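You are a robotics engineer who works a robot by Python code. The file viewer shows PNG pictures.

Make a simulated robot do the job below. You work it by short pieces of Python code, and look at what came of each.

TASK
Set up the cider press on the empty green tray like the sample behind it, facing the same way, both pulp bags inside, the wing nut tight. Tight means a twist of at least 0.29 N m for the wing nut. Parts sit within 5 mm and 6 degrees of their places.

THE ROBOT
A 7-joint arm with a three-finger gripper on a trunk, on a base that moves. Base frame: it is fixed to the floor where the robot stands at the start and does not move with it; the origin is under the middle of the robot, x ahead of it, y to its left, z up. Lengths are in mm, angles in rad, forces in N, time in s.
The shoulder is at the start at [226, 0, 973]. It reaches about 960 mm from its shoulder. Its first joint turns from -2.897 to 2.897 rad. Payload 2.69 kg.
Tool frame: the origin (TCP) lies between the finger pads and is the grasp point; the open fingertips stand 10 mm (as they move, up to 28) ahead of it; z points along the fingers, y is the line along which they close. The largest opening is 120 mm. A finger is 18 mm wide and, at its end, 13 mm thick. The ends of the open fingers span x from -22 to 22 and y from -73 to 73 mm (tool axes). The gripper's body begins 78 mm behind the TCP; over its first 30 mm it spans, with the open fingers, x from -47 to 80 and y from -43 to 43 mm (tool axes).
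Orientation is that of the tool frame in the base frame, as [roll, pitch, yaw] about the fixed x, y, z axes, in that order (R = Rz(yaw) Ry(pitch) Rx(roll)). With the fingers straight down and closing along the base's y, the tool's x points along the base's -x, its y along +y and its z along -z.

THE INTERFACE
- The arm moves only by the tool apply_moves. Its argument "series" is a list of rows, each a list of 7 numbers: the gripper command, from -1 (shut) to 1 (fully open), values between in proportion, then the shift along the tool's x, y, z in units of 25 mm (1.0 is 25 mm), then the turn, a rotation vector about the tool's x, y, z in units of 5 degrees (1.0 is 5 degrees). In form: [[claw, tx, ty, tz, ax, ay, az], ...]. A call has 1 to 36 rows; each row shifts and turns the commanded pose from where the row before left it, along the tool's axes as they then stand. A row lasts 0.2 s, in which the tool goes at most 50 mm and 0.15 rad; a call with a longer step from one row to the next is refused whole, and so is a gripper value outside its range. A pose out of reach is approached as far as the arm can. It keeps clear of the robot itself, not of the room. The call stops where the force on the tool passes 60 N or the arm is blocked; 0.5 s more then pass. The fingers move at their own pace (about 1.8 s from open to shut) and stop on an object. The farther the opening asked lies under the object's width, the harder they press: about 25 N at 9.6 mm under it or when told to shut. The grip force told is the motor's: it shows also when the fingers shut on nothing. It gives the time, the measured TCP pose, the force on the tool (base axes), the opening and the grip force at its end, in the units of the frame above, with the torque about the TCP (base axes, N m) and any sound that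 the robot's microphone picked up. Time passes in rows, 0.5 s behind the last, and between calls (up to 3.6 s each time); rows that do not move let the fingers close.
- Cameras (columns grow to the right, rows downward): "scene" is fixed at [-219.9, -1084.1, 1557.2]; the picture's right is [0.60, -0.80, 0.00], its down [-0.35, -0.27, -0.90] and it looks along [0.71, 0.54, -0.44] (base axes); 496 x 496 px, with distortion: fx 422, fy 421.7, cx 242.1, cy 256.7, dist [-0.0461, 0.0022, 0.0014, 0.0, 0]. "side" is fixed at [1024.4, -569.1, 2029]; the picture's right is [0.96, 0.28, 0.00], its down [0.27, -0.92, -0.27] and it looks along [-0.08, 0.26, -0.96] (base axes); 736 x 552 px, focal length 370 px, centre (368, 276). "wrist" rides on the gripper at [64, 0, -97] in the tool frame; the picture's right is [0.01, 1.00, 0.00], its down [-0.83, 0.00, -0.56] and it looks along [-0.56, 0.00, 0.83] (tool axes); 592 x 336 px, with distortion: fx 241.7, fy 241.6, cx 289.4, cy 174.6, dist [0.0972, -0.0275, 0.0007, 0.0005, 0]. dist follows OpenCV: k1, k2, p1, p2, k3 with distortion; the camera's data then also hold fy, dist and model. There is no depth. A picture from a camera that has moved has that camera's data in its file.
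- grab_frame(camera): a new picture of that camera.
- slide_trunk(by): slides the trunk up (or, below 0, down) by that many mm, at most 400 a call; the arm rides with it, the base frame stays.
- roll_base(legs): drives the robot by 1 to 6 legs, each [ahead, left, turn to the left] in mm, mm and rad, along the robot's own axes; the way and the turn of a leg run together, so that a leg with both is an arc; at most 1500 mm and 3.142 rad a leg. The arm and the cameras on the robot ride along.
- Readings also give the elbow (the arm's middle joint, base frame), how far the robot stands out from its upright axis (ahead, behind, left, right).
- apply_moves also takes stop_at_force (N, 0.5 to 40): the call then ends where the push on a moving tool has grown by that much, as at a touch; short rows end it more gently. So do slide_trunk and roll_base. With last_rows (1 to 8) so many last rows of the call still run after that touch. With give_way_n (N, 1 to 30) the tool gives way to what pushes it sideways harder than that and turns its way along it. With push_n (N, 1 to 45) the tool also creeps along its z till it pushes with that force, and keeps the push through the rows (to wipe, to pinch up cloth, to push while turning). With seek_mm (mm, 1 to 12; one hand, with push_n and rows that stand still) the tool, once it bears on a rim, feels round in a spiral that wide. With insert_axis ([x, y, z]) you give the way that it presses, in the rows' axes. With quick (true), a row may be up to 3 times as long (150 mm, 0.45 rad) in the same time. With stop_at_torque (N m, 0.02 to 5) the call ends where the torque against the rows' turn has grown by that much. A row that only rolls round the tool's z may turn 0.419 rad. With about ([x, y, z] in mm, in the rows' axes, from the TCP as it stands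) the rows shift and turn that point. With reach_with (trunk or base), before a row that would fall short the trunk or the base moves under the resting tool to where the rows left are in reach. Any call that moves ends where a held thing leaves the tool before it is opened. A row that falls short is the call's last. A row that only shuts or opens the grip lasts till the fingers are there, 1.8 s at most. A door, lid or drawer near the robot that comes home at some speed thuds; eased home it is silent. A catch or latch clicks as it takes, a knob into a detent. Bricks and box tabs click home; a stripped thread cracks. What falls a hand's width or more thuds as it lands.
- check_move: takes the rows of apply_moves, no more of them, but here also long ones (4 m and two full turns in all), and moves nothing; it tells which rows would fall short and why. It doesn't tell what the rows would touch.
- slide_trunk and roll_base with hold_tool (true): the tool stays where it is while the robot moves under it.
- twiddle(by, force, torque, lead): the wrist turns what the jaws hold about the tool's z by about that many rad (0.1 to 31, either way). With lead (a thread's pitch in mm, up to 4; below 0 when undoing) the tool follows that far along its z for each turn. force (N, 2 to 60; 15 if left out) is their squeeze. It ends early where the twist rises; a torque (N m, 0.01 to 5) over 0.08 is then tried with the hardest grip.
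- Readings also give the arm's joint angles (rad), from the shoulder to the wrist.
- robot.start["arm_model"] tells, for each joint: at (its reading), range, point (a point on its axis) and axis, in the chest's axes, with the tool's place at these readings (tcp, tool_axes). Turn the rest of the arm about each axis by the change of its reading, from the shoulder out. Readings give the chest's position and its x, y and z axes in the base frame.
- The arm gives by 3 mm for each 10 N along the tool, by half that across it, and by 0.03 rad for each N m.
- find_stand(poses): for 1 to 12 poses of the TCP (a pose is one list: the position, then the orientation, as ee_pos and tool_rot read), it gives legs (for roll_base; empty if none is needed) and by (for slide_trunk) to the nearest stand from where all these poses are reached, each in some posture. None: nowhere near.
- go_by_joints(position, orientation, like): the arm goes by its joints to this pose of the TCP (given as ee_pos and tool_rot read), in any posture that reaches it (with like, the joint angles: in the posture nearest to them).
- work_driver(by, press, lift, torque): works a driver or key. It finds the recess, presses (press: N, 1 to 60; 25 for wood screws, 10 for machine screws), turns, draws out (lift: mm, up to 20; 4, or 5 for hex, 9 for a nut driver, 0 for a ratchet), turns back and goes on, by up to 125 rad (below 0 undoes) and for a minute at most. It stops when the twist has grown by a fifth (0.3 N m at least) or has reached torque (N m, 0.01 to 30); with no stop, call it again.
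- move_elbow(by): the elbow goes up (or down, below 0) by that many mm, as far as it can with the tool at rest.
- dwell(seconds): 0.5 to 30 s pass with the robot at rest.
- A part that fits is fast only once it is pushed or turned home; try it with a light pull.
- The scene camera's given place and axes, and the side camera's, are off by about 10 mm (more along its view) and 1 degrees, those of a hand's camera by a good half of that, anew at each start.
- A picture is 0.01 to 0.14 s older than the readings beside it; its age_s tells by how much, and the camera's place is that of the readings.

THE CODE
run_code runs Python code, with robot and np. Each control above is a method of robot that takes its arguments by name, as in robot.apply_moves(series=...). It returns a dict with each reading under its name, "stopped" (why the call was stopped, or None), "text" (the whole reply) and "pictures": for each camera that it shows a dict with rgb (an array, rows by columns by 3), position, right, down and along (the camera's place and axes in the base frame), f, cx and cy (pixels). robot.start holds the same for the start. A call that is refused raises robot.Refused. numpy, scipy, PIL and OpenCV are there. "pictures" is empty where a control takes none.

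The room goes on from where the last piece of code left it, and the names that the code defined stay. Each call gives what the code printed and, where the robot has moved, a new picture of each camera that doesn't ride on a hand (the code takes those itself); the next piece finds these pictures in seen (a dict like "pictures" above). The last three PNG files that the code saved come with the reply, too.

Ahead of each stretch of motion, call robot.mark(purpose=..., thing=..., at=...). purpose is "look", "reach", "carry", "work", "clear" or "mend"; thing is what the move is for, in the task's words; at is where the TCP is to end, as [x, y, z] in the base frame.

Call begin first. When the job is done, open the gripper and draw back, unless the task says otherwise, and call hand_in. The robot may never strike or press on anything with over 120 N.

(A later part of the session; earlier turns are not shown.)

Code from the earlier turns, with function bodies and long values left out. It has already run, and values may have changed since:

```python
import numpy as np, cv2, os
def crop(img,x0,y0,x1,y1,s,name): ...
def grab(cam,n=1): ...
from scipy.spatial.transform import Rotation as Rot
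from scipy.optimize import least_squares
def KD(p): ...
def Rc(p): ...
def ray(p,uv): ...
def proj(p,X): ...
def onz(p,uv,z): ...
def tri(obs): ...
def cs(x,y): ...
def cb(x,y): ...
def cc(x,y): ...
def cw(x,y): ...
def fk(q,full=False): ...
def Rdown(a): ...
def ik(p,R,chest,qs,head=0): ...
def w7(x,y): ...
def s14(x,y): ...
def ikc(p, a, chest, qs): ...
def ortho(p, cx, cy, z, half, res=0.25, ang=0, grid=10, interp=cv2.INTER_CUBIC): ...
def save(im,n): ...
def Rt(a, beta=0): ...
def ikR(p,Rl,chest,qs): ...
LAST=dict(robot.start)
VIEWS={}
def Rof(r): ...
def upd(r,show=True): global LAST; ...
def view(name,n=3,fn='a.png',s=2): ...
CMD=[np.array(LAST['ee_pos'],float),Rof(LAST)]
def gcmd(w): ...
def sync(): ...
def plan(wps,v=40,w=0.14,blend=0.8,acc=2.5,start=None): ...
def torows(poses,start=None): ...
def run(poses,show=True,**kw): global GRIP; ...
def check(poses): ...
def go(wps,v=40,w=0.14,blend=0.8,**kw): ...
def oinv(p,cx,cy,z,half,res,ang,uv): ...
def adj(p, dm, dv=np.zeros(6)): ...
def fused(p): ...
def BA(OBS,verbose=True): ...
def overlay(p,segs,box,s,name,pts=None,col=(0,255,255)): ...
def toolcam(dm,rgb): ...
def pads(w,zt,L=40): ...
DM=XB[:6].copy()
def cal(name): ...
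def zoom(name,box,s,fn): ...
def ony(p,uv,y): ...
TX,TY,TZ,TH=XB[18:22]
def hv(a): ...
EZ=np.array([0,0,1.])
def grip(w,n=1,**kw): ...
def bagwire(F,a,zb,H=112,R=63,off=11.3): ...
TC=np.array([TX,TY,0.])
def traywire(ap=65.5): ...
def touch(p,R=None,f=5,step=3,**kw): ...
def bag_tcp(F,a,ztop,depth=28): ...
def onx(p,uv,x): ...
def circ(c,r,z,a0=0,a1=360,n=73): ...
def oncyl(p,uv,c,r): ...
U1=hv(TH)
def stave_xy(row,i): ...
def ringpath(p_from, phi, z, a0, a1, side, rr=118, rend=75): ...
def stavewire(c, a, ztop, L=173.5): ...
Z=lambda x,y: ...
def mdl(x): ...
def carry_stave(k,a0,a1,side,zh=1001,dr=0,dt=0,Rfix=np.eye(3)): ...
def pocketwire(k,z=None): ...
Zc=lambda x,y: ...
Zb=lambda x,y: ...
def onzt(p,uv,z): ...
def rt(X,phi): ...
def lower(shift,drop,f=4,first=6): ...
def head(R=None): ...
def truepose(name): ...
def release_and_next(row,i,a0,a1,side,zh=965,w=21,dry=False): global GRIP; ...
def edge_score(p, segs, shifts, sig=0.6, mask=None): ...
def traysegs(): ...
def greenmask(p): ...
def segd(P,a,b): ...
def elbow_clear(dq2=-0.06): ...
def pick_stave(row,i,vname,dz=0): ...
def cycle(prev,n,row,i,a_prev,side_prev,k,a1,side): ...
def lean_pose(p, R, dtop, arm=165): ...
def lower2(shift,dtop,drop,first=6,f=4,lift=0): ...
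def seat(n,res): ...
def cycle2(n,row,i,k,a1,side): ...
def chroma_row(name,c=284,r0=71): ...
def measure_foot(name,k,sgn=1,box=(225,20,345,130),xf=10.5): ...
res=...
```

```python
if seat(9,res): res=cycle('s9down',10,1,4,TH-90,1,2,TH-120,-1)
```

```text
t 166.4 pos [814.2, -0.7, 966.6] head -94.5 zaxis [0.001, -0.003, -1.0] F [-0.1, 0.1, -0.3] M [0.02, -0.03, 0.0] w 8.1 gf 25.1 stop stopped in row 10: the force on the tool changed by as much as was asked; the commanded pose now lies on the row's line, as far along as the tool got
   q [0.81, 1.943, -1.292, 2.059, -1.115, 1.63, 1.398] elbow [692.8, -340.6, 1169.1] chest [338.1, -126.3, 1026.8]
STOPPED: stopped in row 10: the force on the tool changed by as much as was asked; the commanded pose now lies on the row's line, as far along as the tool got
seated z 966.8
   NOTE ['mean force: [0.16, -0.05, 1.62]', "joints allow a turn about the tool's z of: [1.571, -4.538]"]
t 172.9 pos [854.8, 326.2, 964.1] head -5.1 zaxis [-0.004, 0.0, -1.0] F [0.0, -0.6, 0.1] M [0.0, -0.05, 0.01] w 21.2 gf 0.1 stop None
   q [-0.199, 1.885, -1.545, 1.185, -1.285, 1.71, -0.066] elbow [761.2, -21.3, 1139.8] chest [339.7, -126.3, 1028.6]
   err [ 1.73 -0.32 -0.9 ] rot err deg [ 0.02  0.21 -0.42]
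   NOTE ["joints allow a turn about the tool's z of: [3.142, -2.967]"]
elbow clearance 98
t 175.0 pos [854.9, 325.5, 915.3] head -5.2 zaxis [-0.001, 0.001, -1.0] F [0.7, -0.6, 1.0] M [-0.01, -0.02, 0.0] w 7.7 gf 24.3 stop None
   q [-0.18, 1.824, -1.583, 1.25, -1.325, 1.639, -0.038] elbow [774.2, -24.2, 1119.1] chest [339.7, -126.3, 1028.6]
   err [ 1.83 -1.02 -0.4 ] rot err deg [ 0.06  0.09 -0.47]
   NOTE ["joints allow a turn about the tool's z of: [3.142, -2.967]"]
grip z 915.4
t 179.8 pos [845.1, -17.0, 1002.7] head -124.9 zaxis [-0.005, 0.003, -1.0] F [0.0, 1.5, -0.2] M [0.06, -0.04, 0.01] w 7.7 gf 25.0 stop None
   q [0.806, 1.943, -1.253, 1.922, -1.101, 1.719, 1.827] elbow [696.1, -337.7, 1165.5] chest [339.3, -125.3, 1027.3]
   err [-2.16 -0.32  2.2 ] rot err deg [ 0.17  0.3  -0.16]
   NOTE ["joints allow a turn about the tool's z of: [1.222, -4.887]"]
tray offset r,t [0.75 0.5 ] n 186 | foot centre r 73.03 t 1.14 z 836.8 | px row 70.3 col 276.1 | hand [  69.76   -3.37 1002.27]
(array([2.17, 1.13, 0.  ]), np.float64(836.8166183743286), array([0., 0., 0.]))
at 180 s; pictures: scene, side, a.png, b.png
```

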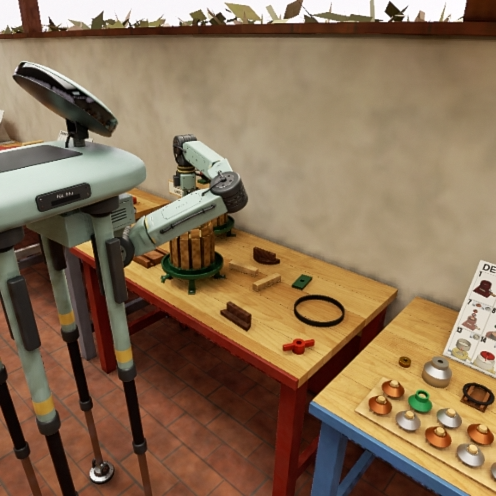

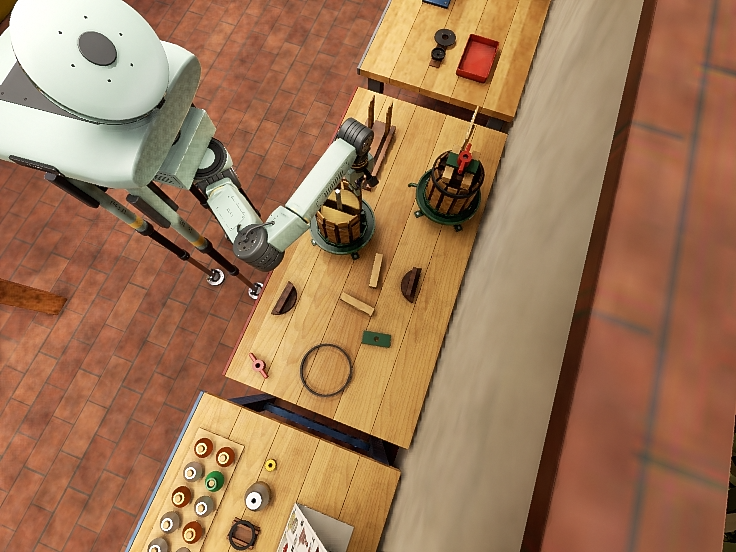

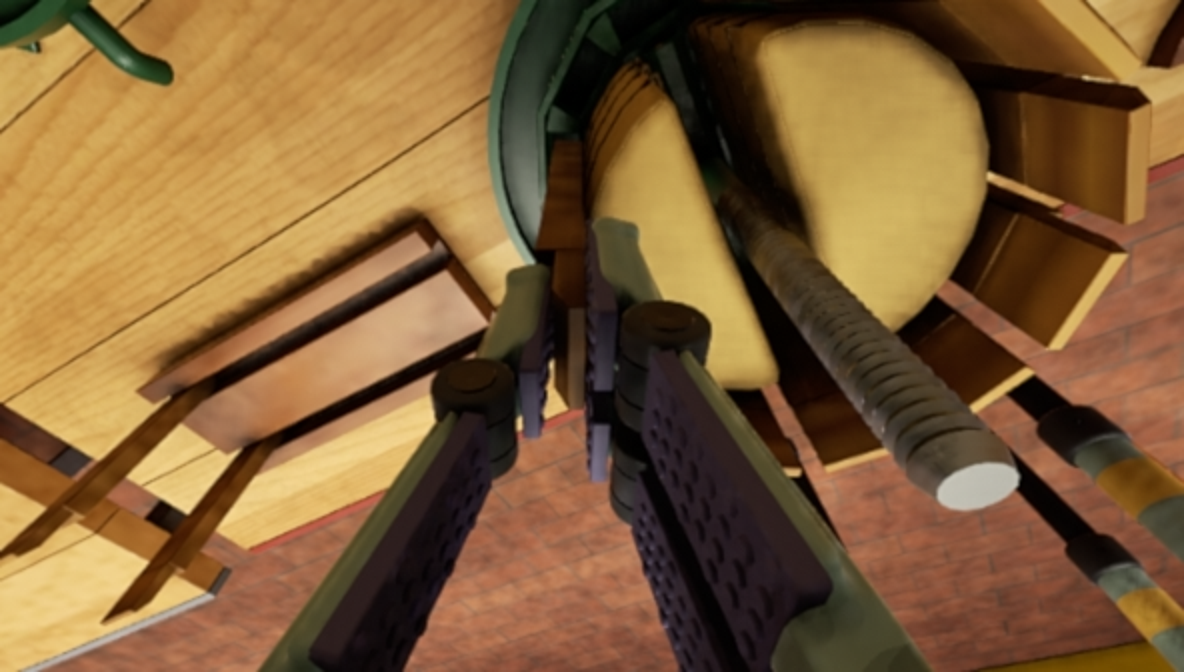

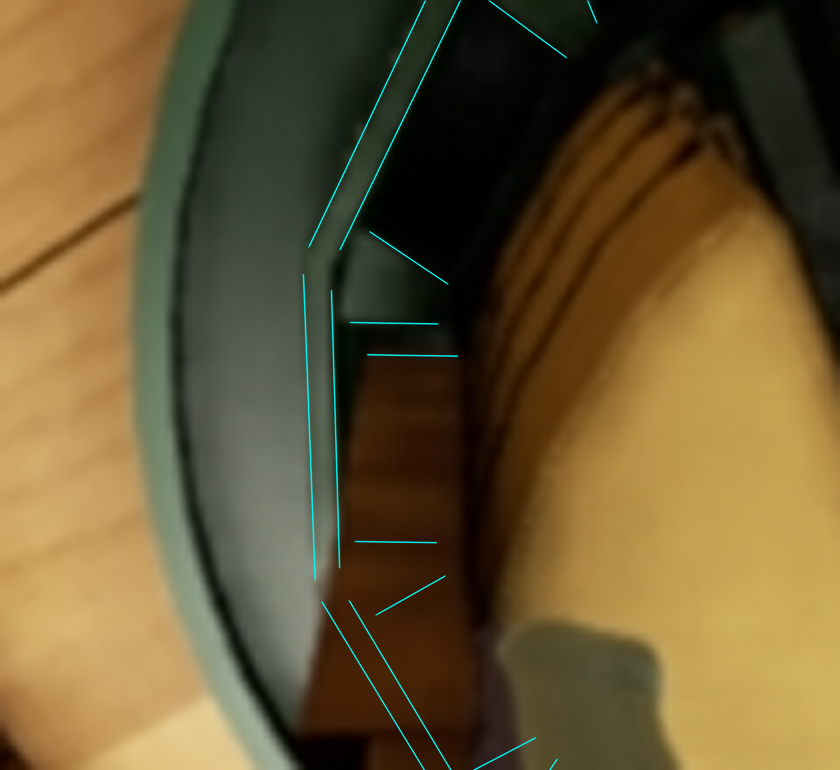

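```python
_rp=ringpath
def ringpath(p_from,phi,z,a0,a1,side,rr=118,rend=75):
    d=np.array(p_from)[:2]-TC[:2]; b=np.degrees(np.arctan2(d[1],d[0]))
    if ((phi-b)*side)%360>200: side=-side
    return _rp(p_from,phi,z,a0,a1,side,rr,rend)
if seat(10,res):
    CMD[0]=truepose('s10down')[0]; pl=release_and_next(0,5,TH-120,TH,-1,dry=True)
    print([(int(p_[2]),round(np.linalg.norm((p_-TC)[:2])),round(head(R_))) for p_,R_,g_ in pl])
    if len(pl)<26: res=cycle('s10down',11,0,5,TH-120,-1,1,TH-150,-1)
```

```text
t 182.3 pos [847.7, -16.1, 970.5] head -124.9 zaxis [-0.007, 0.0, -1.0] F [-0.8, 0.3, 0.6] M [0.13, 0.09, -0.02] w 7.7 gf 24.6 stop stopped in row 10: the force on the tool changed by as much as was asked; the commanded pose now lies on the row's line, as far along as the tool got
   q [0.801, 1.913, -1.311, 1.957, -1.15, 1.67, 1.836] elbow [701.6, -343.4, 1156.3] chest [339.1, -125.4, 1027.2]
STOPPED: stopped in row 10: the force on the tool changed by as much as was asked; the commanded pose now lies on the row's line, as far along as the tool got
seated z 970.7
NOT SEATED AS EXPECTED
at 182 s; pictures: scene, side, a.png
```

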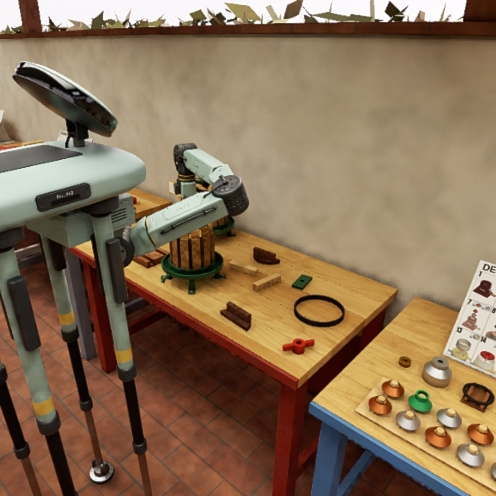

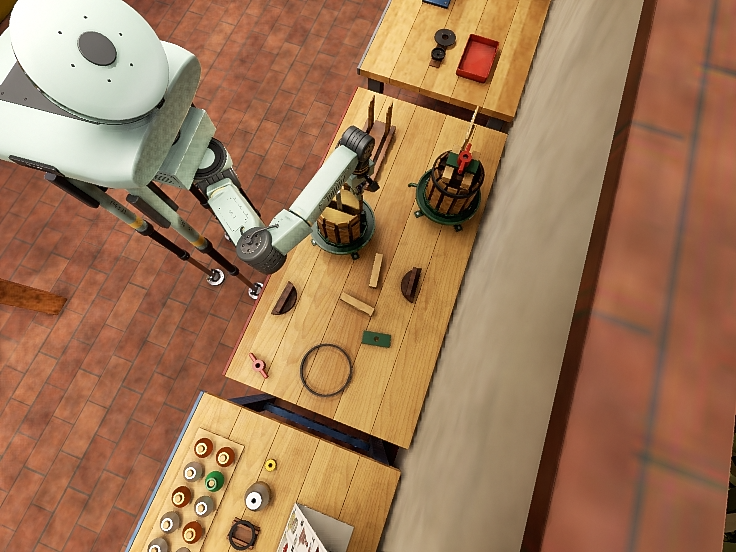

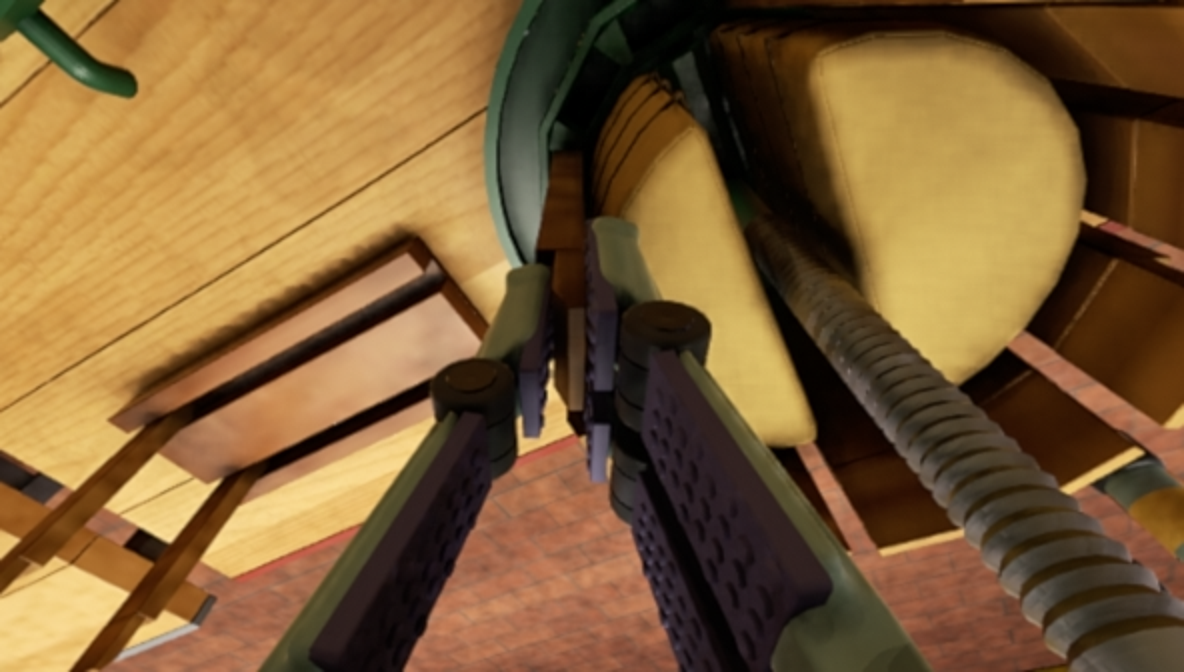

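```python
za=zoom('s10down',(255,110,315,225),9,'a.png'); zb=zoom('s9down',(255,110,315,225),9,'b.png')
tc=toolcam(DM,None)
def fit_inhand(near,far,shoulder):
    uv=np.array([near,far,shoulder])
    f=lambda x:(proj(tc,np.array([[x[0]+14.8,2.4,x[1]],[x[0]-14.8,2.4,x[1]],[x[0]+14.8,0,x[1]+32.5]]))-uv)[:,1]
    s=least_squares(f,[0,-8]); return s.x,s.fun
print('s10',fit_inhand(cw(575,308),cw(575,408),cw(565,249)))
print('s9',fit_inhand(cw(577,322),cw(577,422),cw(565,259)))
print('s1',fit_inhand(cw(577,291),cw(577,402),cw(565,240)))
```

```text
s10 (array([-4.33, -3.28]), array([-0.42,  0.18,  0.33]))
s9 (array([-5.64, -7.1 ]), array([-0.48,  0.21,  0.38]))
s1 (array([ 0.02, -5.42]), array([ 1.59, -0.64, -1.3 ]))
at 182 s; pictures: a.png, b.png
```

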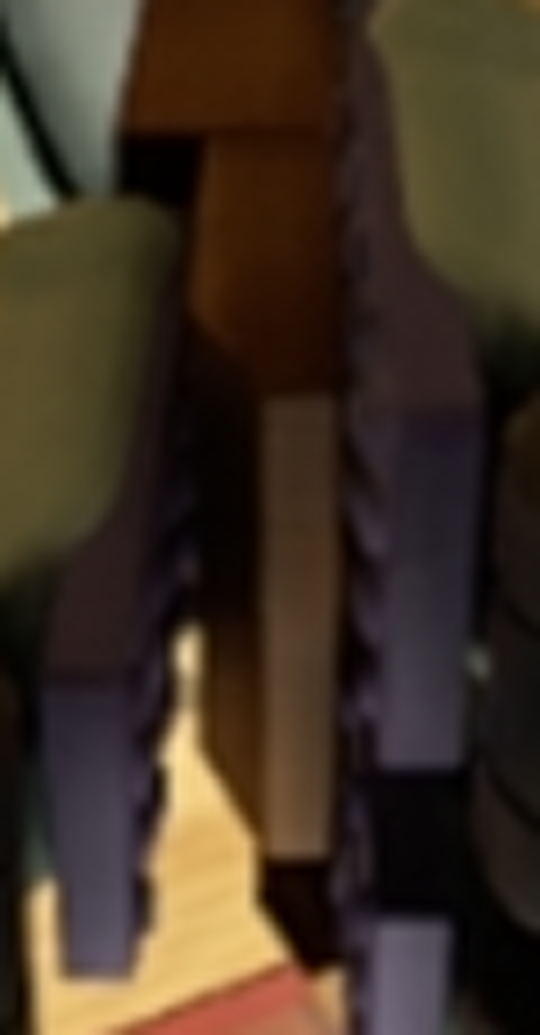

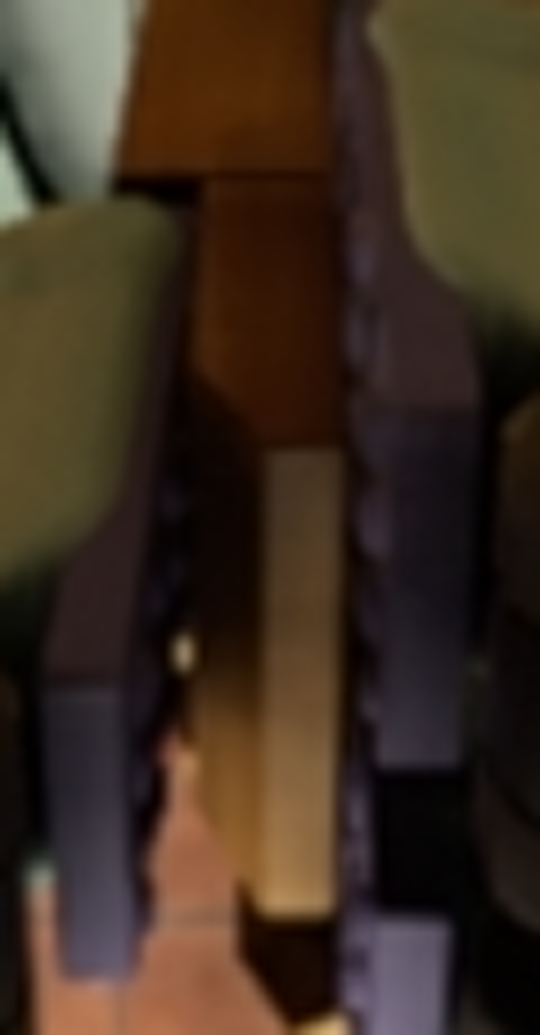

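```python
CMD[0]=truepose('s10down')[0]; pl=release_and_next(0,5,TH-120,TH,-1,dry=True)
print([(int(p_[2]),round(np.linalg.norm((p_-TC)[:2])),round(head(R_))) for p_,R_,g_ in pl])
if len(pl)<26: res=cycle('s10down',11,0,5,TH-120,-1,1,TH-150,-1)
```

```text
[(970, 73, -125), (974, 73, -125), (987, 73, -125), (1005, 75, -124), (1013, 86, -120), (1013, 108, -112), (1012, 131, -104), (1011, 156, -97), (1010, 181, -89), (1009, 206, -81), (1008, 231, -73), (1006, 256, -66), (1004, 280, -58), (1001, 303, -50), (998, 326, -42), (995, 349, -35), (992, 372, -27), (989, 395, -19), (985, 418, -12), (976, 437, -7), (967, 448, -5), (965, 452, -5)]
   NOTE ['mean force: [-0.24, -0.28, -0.33]', "joints allow a turn about the tool's z of: [1.222, -4.887]"]
t 187.7 pos [790.2, 377.6, 965.5] head -5.0 zaxis [0.005, -0.0, -1.0] F [0.8, -0.1, 0.0] M [-0.01, 0.02, 0.03] w 21.3 gf 0.0 stop None
   q [-0.342, 1.824, -1.452, 1.185, -1.381, 1.773, 0.084] elbow [753.9, 26.5, 1123.8] chest [339.3, -125.3, 1027.5]
   err [ 3.1  -0.53  0.5 ] rot err deg [-0.02 -0.26 -0.3 ]
   NOTE ["joints allow a turn about the tool's z of: [2.967, -2.967]"]
elbow clearance 123
t 189.7 pos [786.8, 378.1, 915.1] head -4.7 zaxis [0.005, 0.001, -1.0] F [1.2, 0.6, 1.9] M [-0.03, 0.01, 0.02] w 8.0 gf 25.1 stop None
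   q [-0.316, 1.759, -1.492, 1.26, -1.419, 1.702, 0.112] elbow [764.0, 20.7, 1098.7] chest [339.2, -125.5, 1027.5]
   err [-0.3  -0.03 -0.6 ] rot err deg [ 0.04 -0.27  0.04]
   NOTE ["joints allow a turn about the tool's z of: [2.967, -2.967]"]
grip z 914.9
t 195.2 pos [869.1, -47.1, 1001.3] head -154.8 zaxis [-0.002, 0.002, -1.0] F [0.0, 0.0, 0.0] M [0.02, 0.0, 0.0] w 8.0 gf 25.2 stop None
   q [0.867, 1.997, -1.316, 1.869, -1.086, 1.67, 2.22] elbow [675.8, -345.6, 1184.1] chest [339.3, -125.4, 1027.2]
   err [-0.55 -0.14  0.8 ] rot err deg [ 0.14  0.1  -0.07]
   NOTE ["joints allow a turn about the tool's z of: [0.873, -5.236]"]
tray offset r,t [0.75 0.5 ] n 149 | foot centre r 74.80 t -1.01 z 835.7 | px row 70.3 col 276.1 | hand [  71.49   -4.59 1000.76]
(array([-0.06,  1.08,  0.  ]), np.float64(835.6567435023616), array([ 0.3 , -0.65,  0.  ]))
at 195 s; pictures: scene, side, a.png, b.png
```

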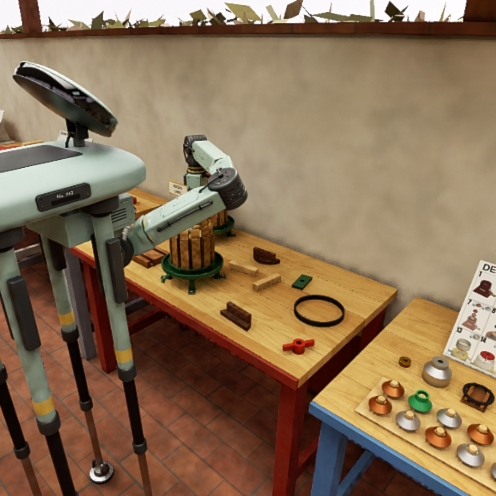

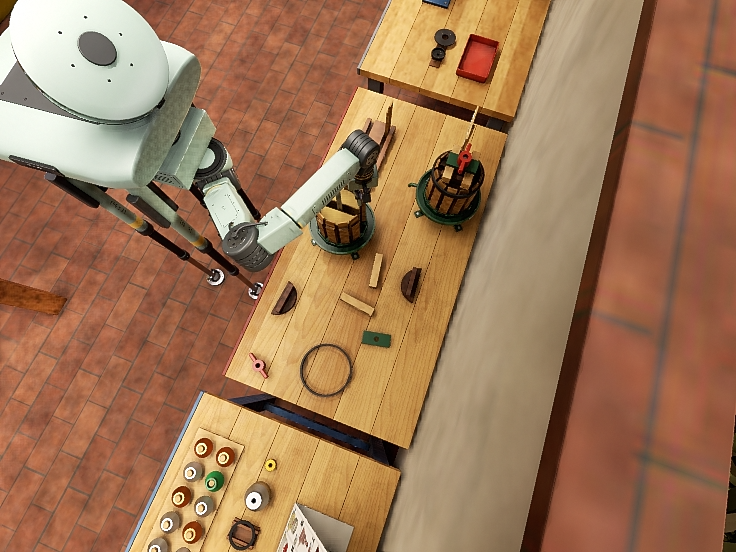

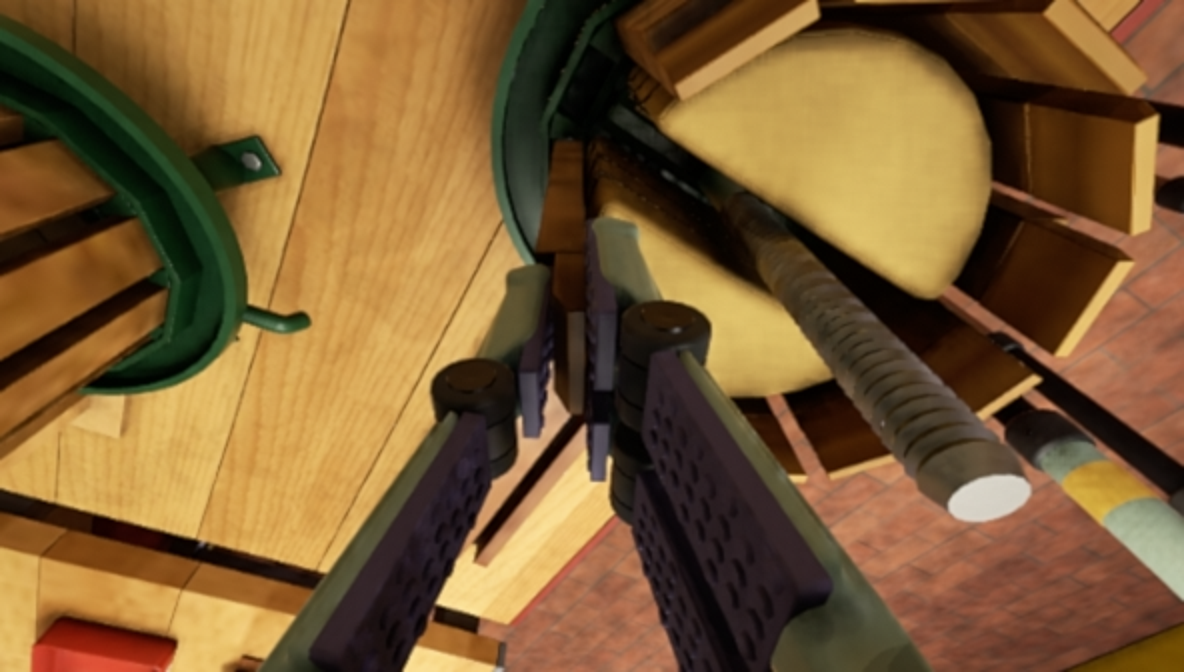

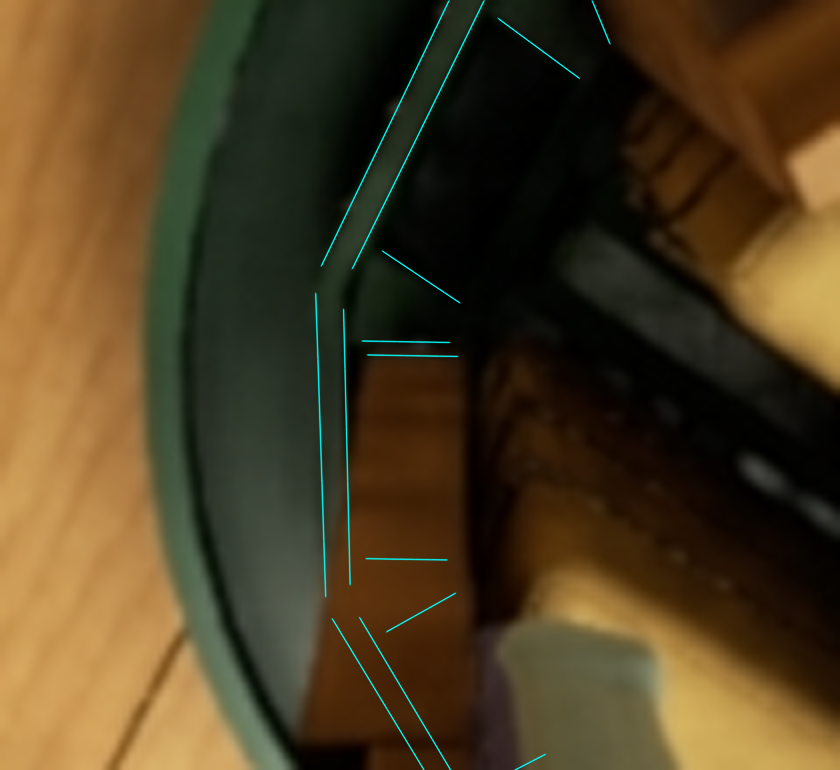

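```python
ok=seat(11,res)
N0=np.array([771.8,145.0,0.])
CMD[0]=truepose('s11down')[0]
pl=release_and_next(1,5,TH-150,TH-180,-1,dry=True)
print([(int(p_[2]),round(np.linalg.norm((p_-TC)[:2])),round(head(R_))) for p_,R_,g_ in pl])
print(check(pl+[(pl[-1][0]-EZ*25,pl[-1][1],0),(pl[-1][0]-EZ*50,pl[-1][1],0),(pl[-1][0],pl[-1][1],0)]))
chest=np.array(LAST['chest position'])
for q2 in (1.8,1.9,2.0,2.1):
  for z in (965,915):
    pl_=stave_xy(1,5)-4*U1+EZ*z-chest; Rl=Rt(TH-180)
    f=lambda q:np.r_[fk(q)[0]-pl_,300*Rot.from_matrix(Rl.T@fk(q)[1]).as_rotvec(),100*(q[1]-q2)]
    s=least_squares(f,[-.3,q2,-1.5,1.1,-1.3,1.7,3]); print(q2,z,s.x)
```

```text
t 196.8 pos [870.1, -46.8, 990.8] head -154.7 zaxis [0.004, 0.006, -1.0] F [0.4, -0.2, -0.2] M [0.01, -0.01, -0.01] w 8.0 gf 25.1 stop stopped in row 5: the force on the tool changed by as much as was asked; the commanded pose now lies on the row's line, as far along as the tool got
   q [0.873, 1.984, -1.328, 1.888, -1.105, 1.648, 2.224] elbow [674.0, -349.3, 1182.1] chest [339.2, -125.4, 1027.2]
STOPPED: stopped in row 5: the force on the tool changed by as much as was asked; the commanded pose now lies on the row's line, as far along as the tool got
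seated z 990.7
NOT SEATED AS EXPECTED
[(990, 73, -155), (994, 73, -155), (1006, 73, -155), (1023, 74, -155), (1030, 84, -157), (1026, 110, -159), (1021, 144, -162), (1016, 179, -165), (1011, 216, -168), (1006, 254, -171), (1001, 292, -174), (996, 331, -177), (991, 369, -180), (985, 406, 177), (976, 432, 176), (967, 442, 175), (965, 446, 175)]
every row is in reach
1.8 965 [-0.37  1.8  -1.44  0.97 -1.45  1.8   3.02]
1.8 915 [-0.33  1.8  -1.59  1.05 -1.36  1.67  3.05]
1.9 965 [-0.37  1.9  -1.63  0.97 -1.26  1.71  3.  ]
1.9 915 [-0.35  1.9  -1.77  1.05 -1.19  1.57  3.02]
2.0 965 [-0.38  2.   -1.83  0.97 -1.07  1.61  2.96]
2.0 915 [-0.38  2.   -1.96  1.05 -1.01  1.48  2.97]
2.1 965 [-0.43  2.1  -2.06  0.97 -0.87  1.52  2.9 ]
2.1 915 [-0.44  2.1  -2.19  1.05 -0.8   1.39  2.9 ]
at 197 s; pictures: scene, side, a.png
```

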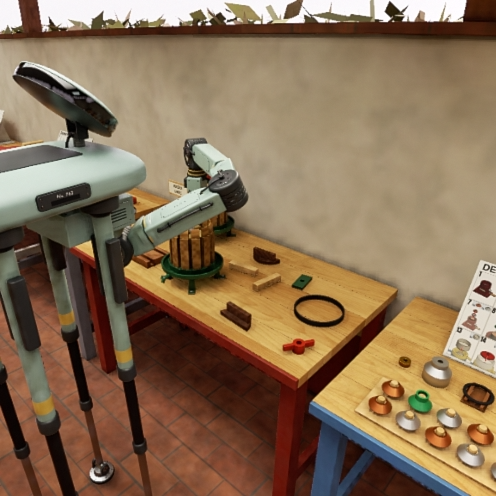

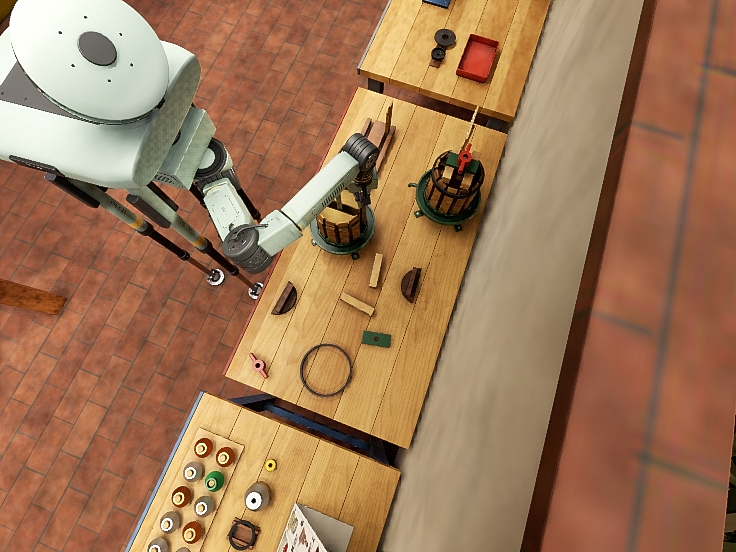

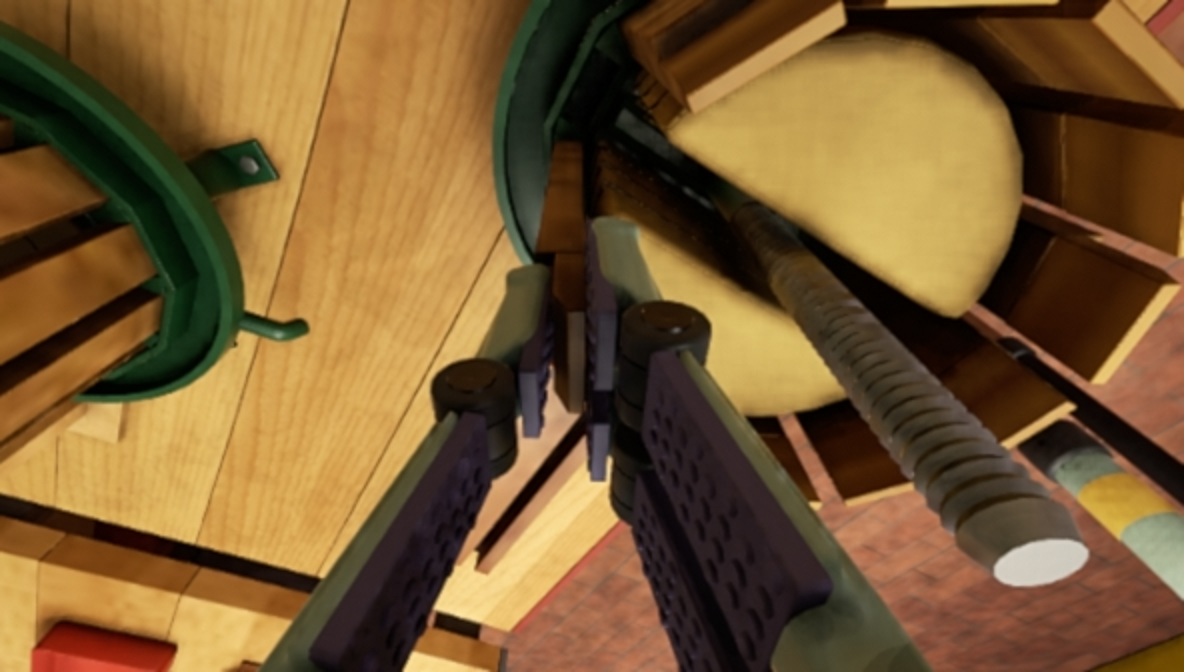

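```python
view('s11b',n=8,fn=None); res=measure_foot('s11b',1); print(res)
im=VIEWS['s11b']['rgb'][45:100,255:315].astype(np.float32); im=255*(im/255)**0.5
save(cv2.resize(im.astype(np.uint8),None,fx=14,fy=14,interpolation=cv2.INTER_CUBIC),'a.png')
```

```text
tray offset r,t [1.   1.75] n 141 | foot centre r 76.59 t -1.76 z 825.4 | px row 70.6 col 275.8 | hand [ 72.08  -5.36 990.67]
(array([-2.01,  1.  ,  0.  ]), np.float64(825.4097620454098), array([ 0.3 , -0.64,  0.  ]))
at 197 s; pictures: b.png, a.png
```

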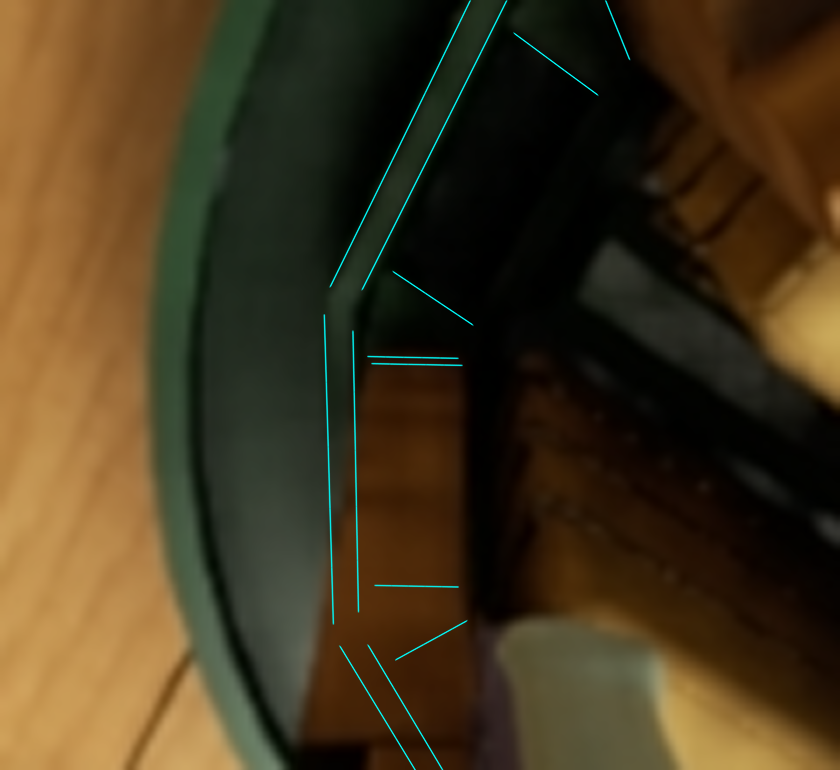

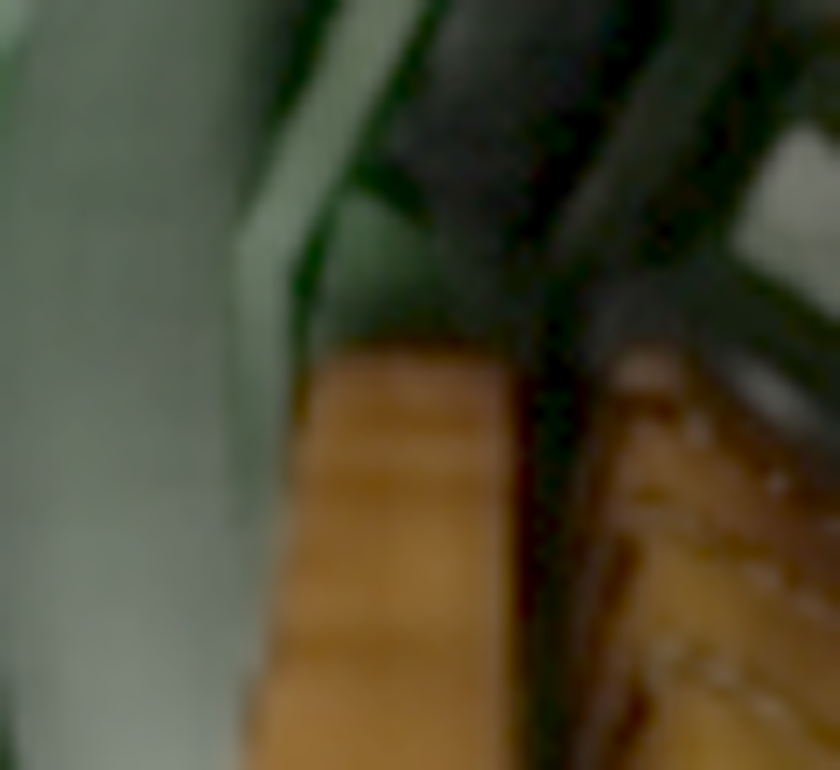

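```python
phi=TH+30; er=hv(phi); et=hv(phi+90)
robot.mark(purpose='mend',thing='stave',at=(TC+72.6*er+EZ*968).tolist())
r=lower2(2.3*et-1.1*er,np.zeros(3),28,first=2,lift=2.0)
view('s11down',fn='a.png'); print(rt(truepose('s11down')[0],phi))
```

```text
t 199.1 pos [868.0, -45.2, 969.5] head -154.7 zaxis [0.005, 0.007, -1.0] F [-0.3, 0.2, 1.3] M [0.04, 0.02, 0.03] w 8.0 gf 25.4 stop stopped in row 9: the force on the tool changed by as much as was asked; the commanded pose now lies on the row's line, as far along as the tool got
   q [0.859, 1.908, -1.323, 1.922, -1.169, 1.667, 2.265] elbow [684.9, -355.2, 1154.3] chest [338.7, -125.8, 1027.0]
STOPPED: stopped in row 9: the force on the tool changed by as much as was asked; the commanded pose now lies on the row's line, as far along as the tool got
[ 71.9   -1.92 969.94]
at 199 s; pictures: scene, side, a.png
```

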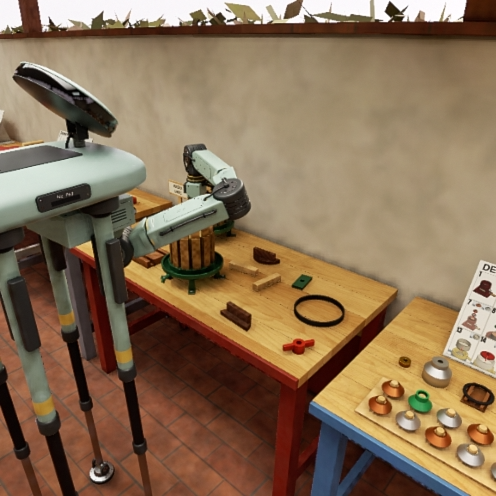

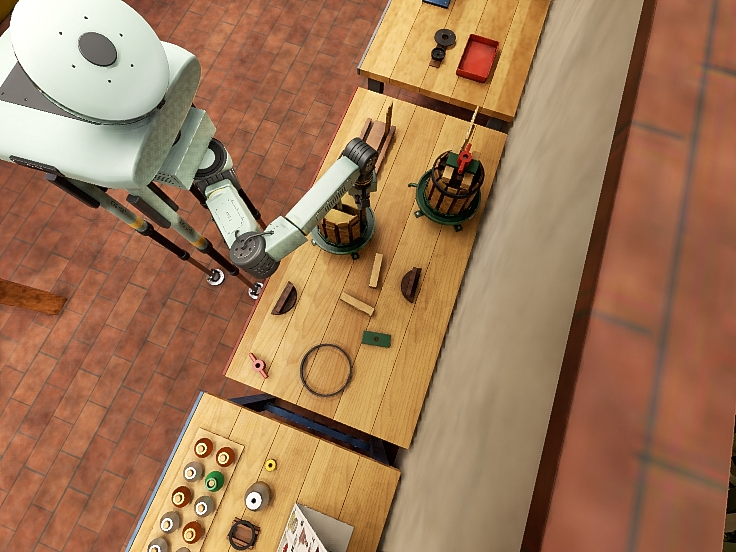

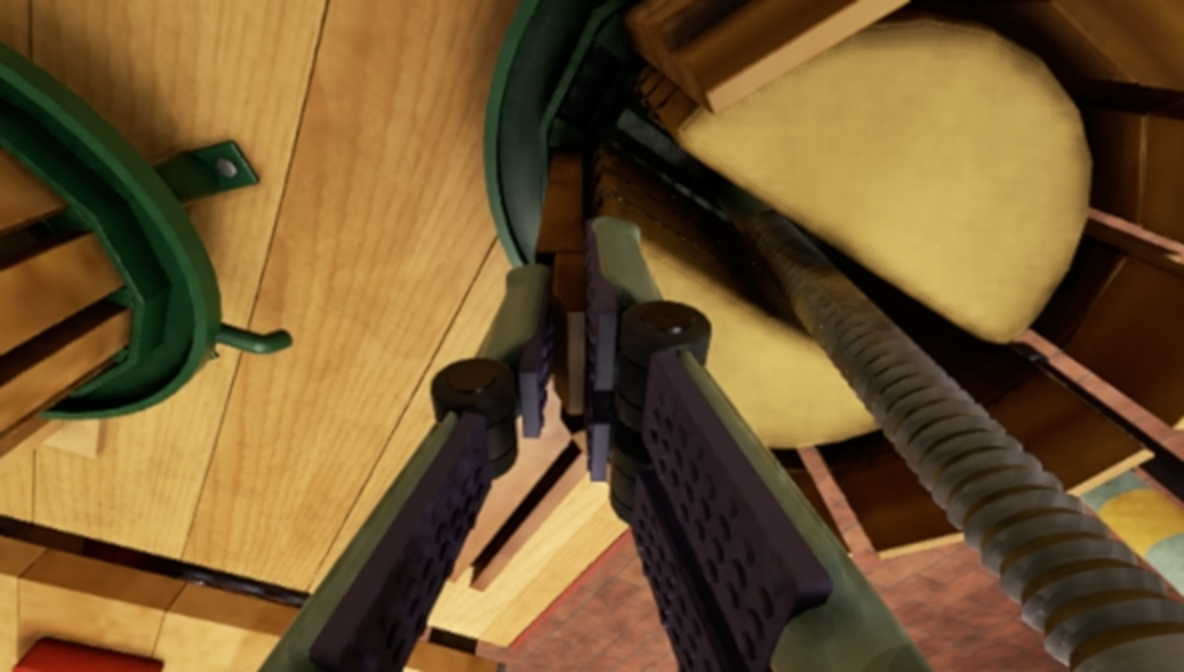

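```python
CMD[0]=truepose('s11down')[0]
pl=release_and_next(1,5,TH-150,TH-180,-1,dry=True); c=check(pl+[(pl[-1][0]-EZ*25,pl[-1][1],0),(pl[-1][0]-EZ*50,pl[-1][1],0)]); print(c)
if 'every' in c:
    r=release_and_next(1,5,TH-150,TH-180,-1); view('s12pre',fn='a.png'); print(truepose('s12pre')[0],elbow_clear())
    overlay(cal('s12pre'),stavewire(stave_xy(1,5),TH,923.2),(220,50,360,200),6,'b.png')
```

```text
every row is in reach
   NOTE ['mean force: [0.12, 0.0, -0.03]', "joints allow a turn about the tool's z of: [0.873, -5.236]"]
t 203.7 pos [857.1, 366.5, 963.4] head 175.5 zaxis [-0.007, -0.003, -1.0] F [0.0, 0.0, 0.5] M [-0.03, 0.0, 0.02] w 21.3 gf 0.1 stop None
   q [-0.361, 1.93, -1.693, 0.967, -1.203, 1.682, 2.983] elbow [741.2, 30.2, 1151.5] chest [338.8, -125.1, 1025.5]
   err [ 0.57 -2.28 -1.6 ] rot err deg [-0.2   0.39  0.25]
   NOTE ["joints allow a turn about the tool's z of: [0.0, -5.934]"]
[856.75 367.31 963.53] 142.92221102558247
at 204 s; pictures: scene, side, a.png, b.png
```

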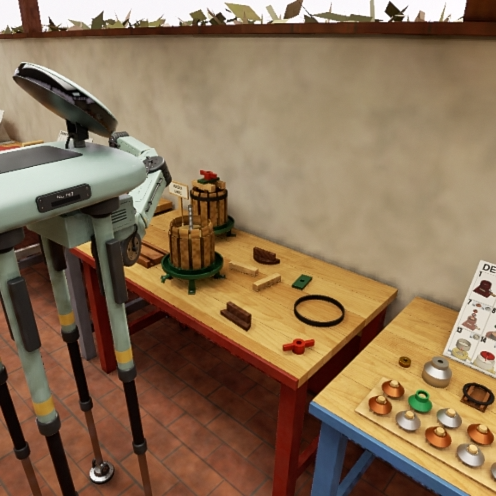

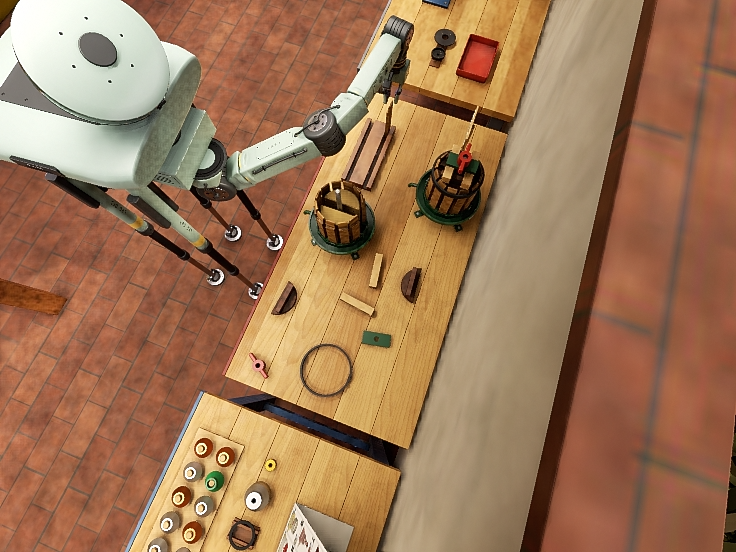

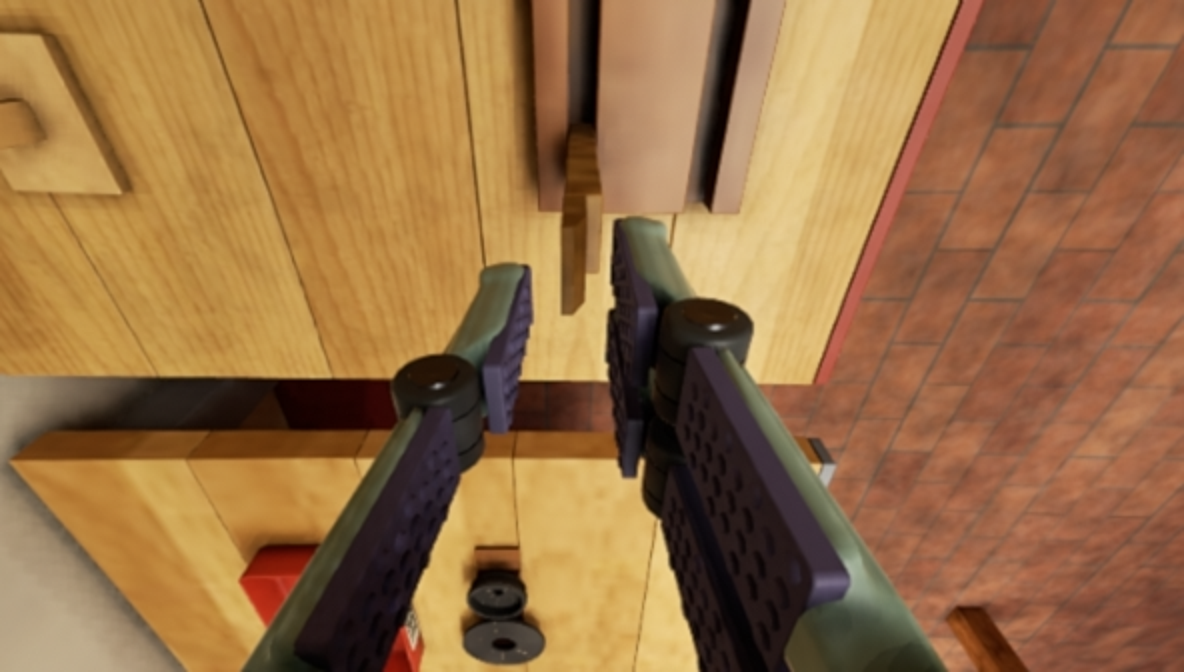

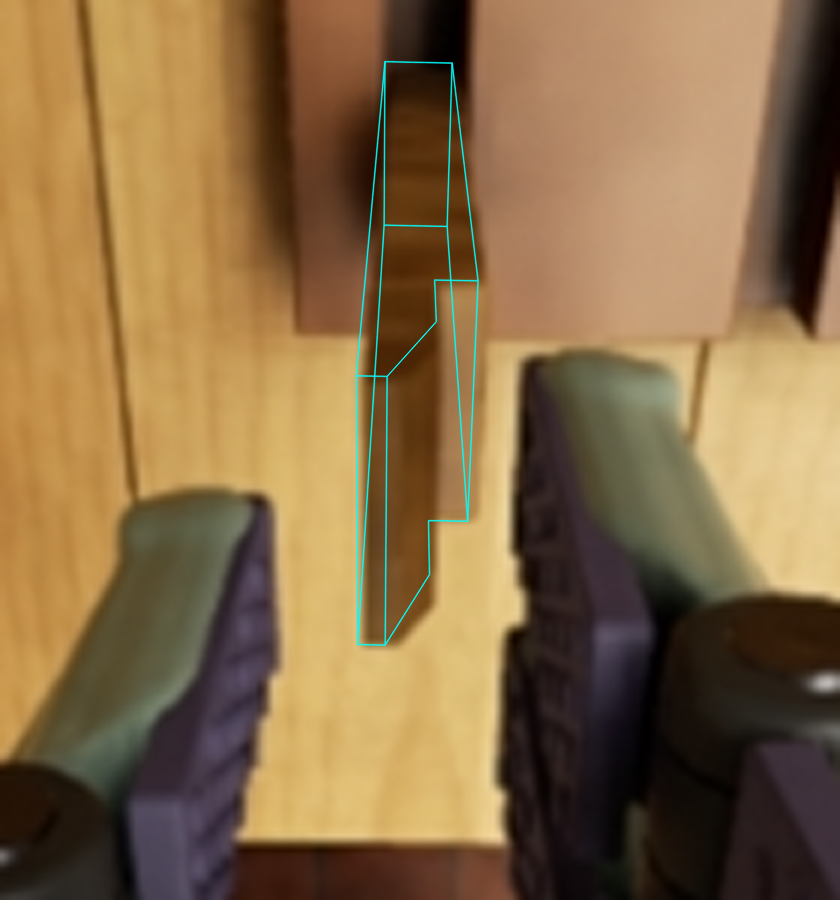

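```python
r=pick_stave(1,5,'s12pre',dz=0.3); view('s12grip',fn='c.png',s=1); print(truepose('s12grip')[0])
if not r['stopped'] and 7.0<r['grip_width']<8.6:
    pl=carry_stave(0,TH-180,TH,-1,zh=1001.5,dr=12); c=check(pl); print(c)
    print([(int(p_[2]),round(np.linalg.norm((p_-TC)[:2])),round(head(R_))) for p_,R_,g_ in pl])
    if 'every' in c:
        robot.mark(purpose='carry',thing='stave',at=(TC+72.6*hv(TH)+EZ*968).tolist())
        run(pl); view('s12hov',n=8,fn='a.png'); res=measure_foot('s12hov',0,-1,xf=14.5); print(res)
```

```text
t 205.8 pos [856.6, 368.8, 916.4] head 175.1 zaxis [-0.005, -0.002, -1.0] F [-0.8, -0.6, 0.1] M [-0.01, 0.01, 0.02] w 8.2 gf 24.5 stop None
   q [-0.342, 1.909, -1.777, 1.042, -1.175, 1.574, 3.011] elbow [747.3, 25.2, 1140.8] chest [338.0, -125.0, 1027.3]
   err [0.07 0.02 0.7 ] rot err deg [-0.09  0.27 -0.21]
   NOTE ["joints allow a turn about the tool's z of: [0.0, -5.934]"]
[856.36 368.7  916.08]
every row is in reach
[(920, 446, 175), (934, 446, 175), (956, 443, 177), (977, 430, -178), (996, 411, -170), (1006, 392, -163), (1008, 373, -155), (1008, 355, -147), (1009, 336, -139), (1010, 318, -132), (1010, 299, -124), (1010, 281, -116), (1010, 264, -108), (1010, 246, -101), (1010, 229, -93), (1010, 212, -85), (1010, 196, -77), (1010, 181, -70), (1010, 166, -62), (1010, 153, -54), (1010, 141, -46), (1010, 132, -39), (1010, 124, -31), (1010, 119, -23), (1010, 115, -15), (1009, 108, -8), (1006, 97, -5), (1002, 88, -5), (1001, 85, -5)]
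t 211.9 pos [886.2, -81.1, 1003.4] head -4.7 zaxis [-0.003, -0.003, -1.0] F [-0.7, 0.3, -1.1] M [0.04, 0.01, -0.03] w 8.2 gf 24.6 stop None
   q [0.874, 1.857, -1.234, 1.82, -1.197, 1.815, -0.442] elbow [685.1, -363.1, 1142.6] chest [339.4, -126.2, 1027.3]
   err [-0.06 -0.51  1.9 ] rot err deg [-0.16  0.16 -0.02]
   NOTE ["joints allow a turn about the tool's z of: [3.491, -2.618]"]
tray offset r,t [-2.5 -1. ] n 68 | foot centre r 89.92 t -1.38 z 838.0 | px row 68.3 col 297.7 | hand [  85.74    0.12 1003.14]
(array([-14.56,   2.59,   0.  ]), np.float64(838.000273683076), array([-0.48, -5.78,  0.  ]))
at 212 s; pictures: scene, side, c.png, a.png, b.png
```

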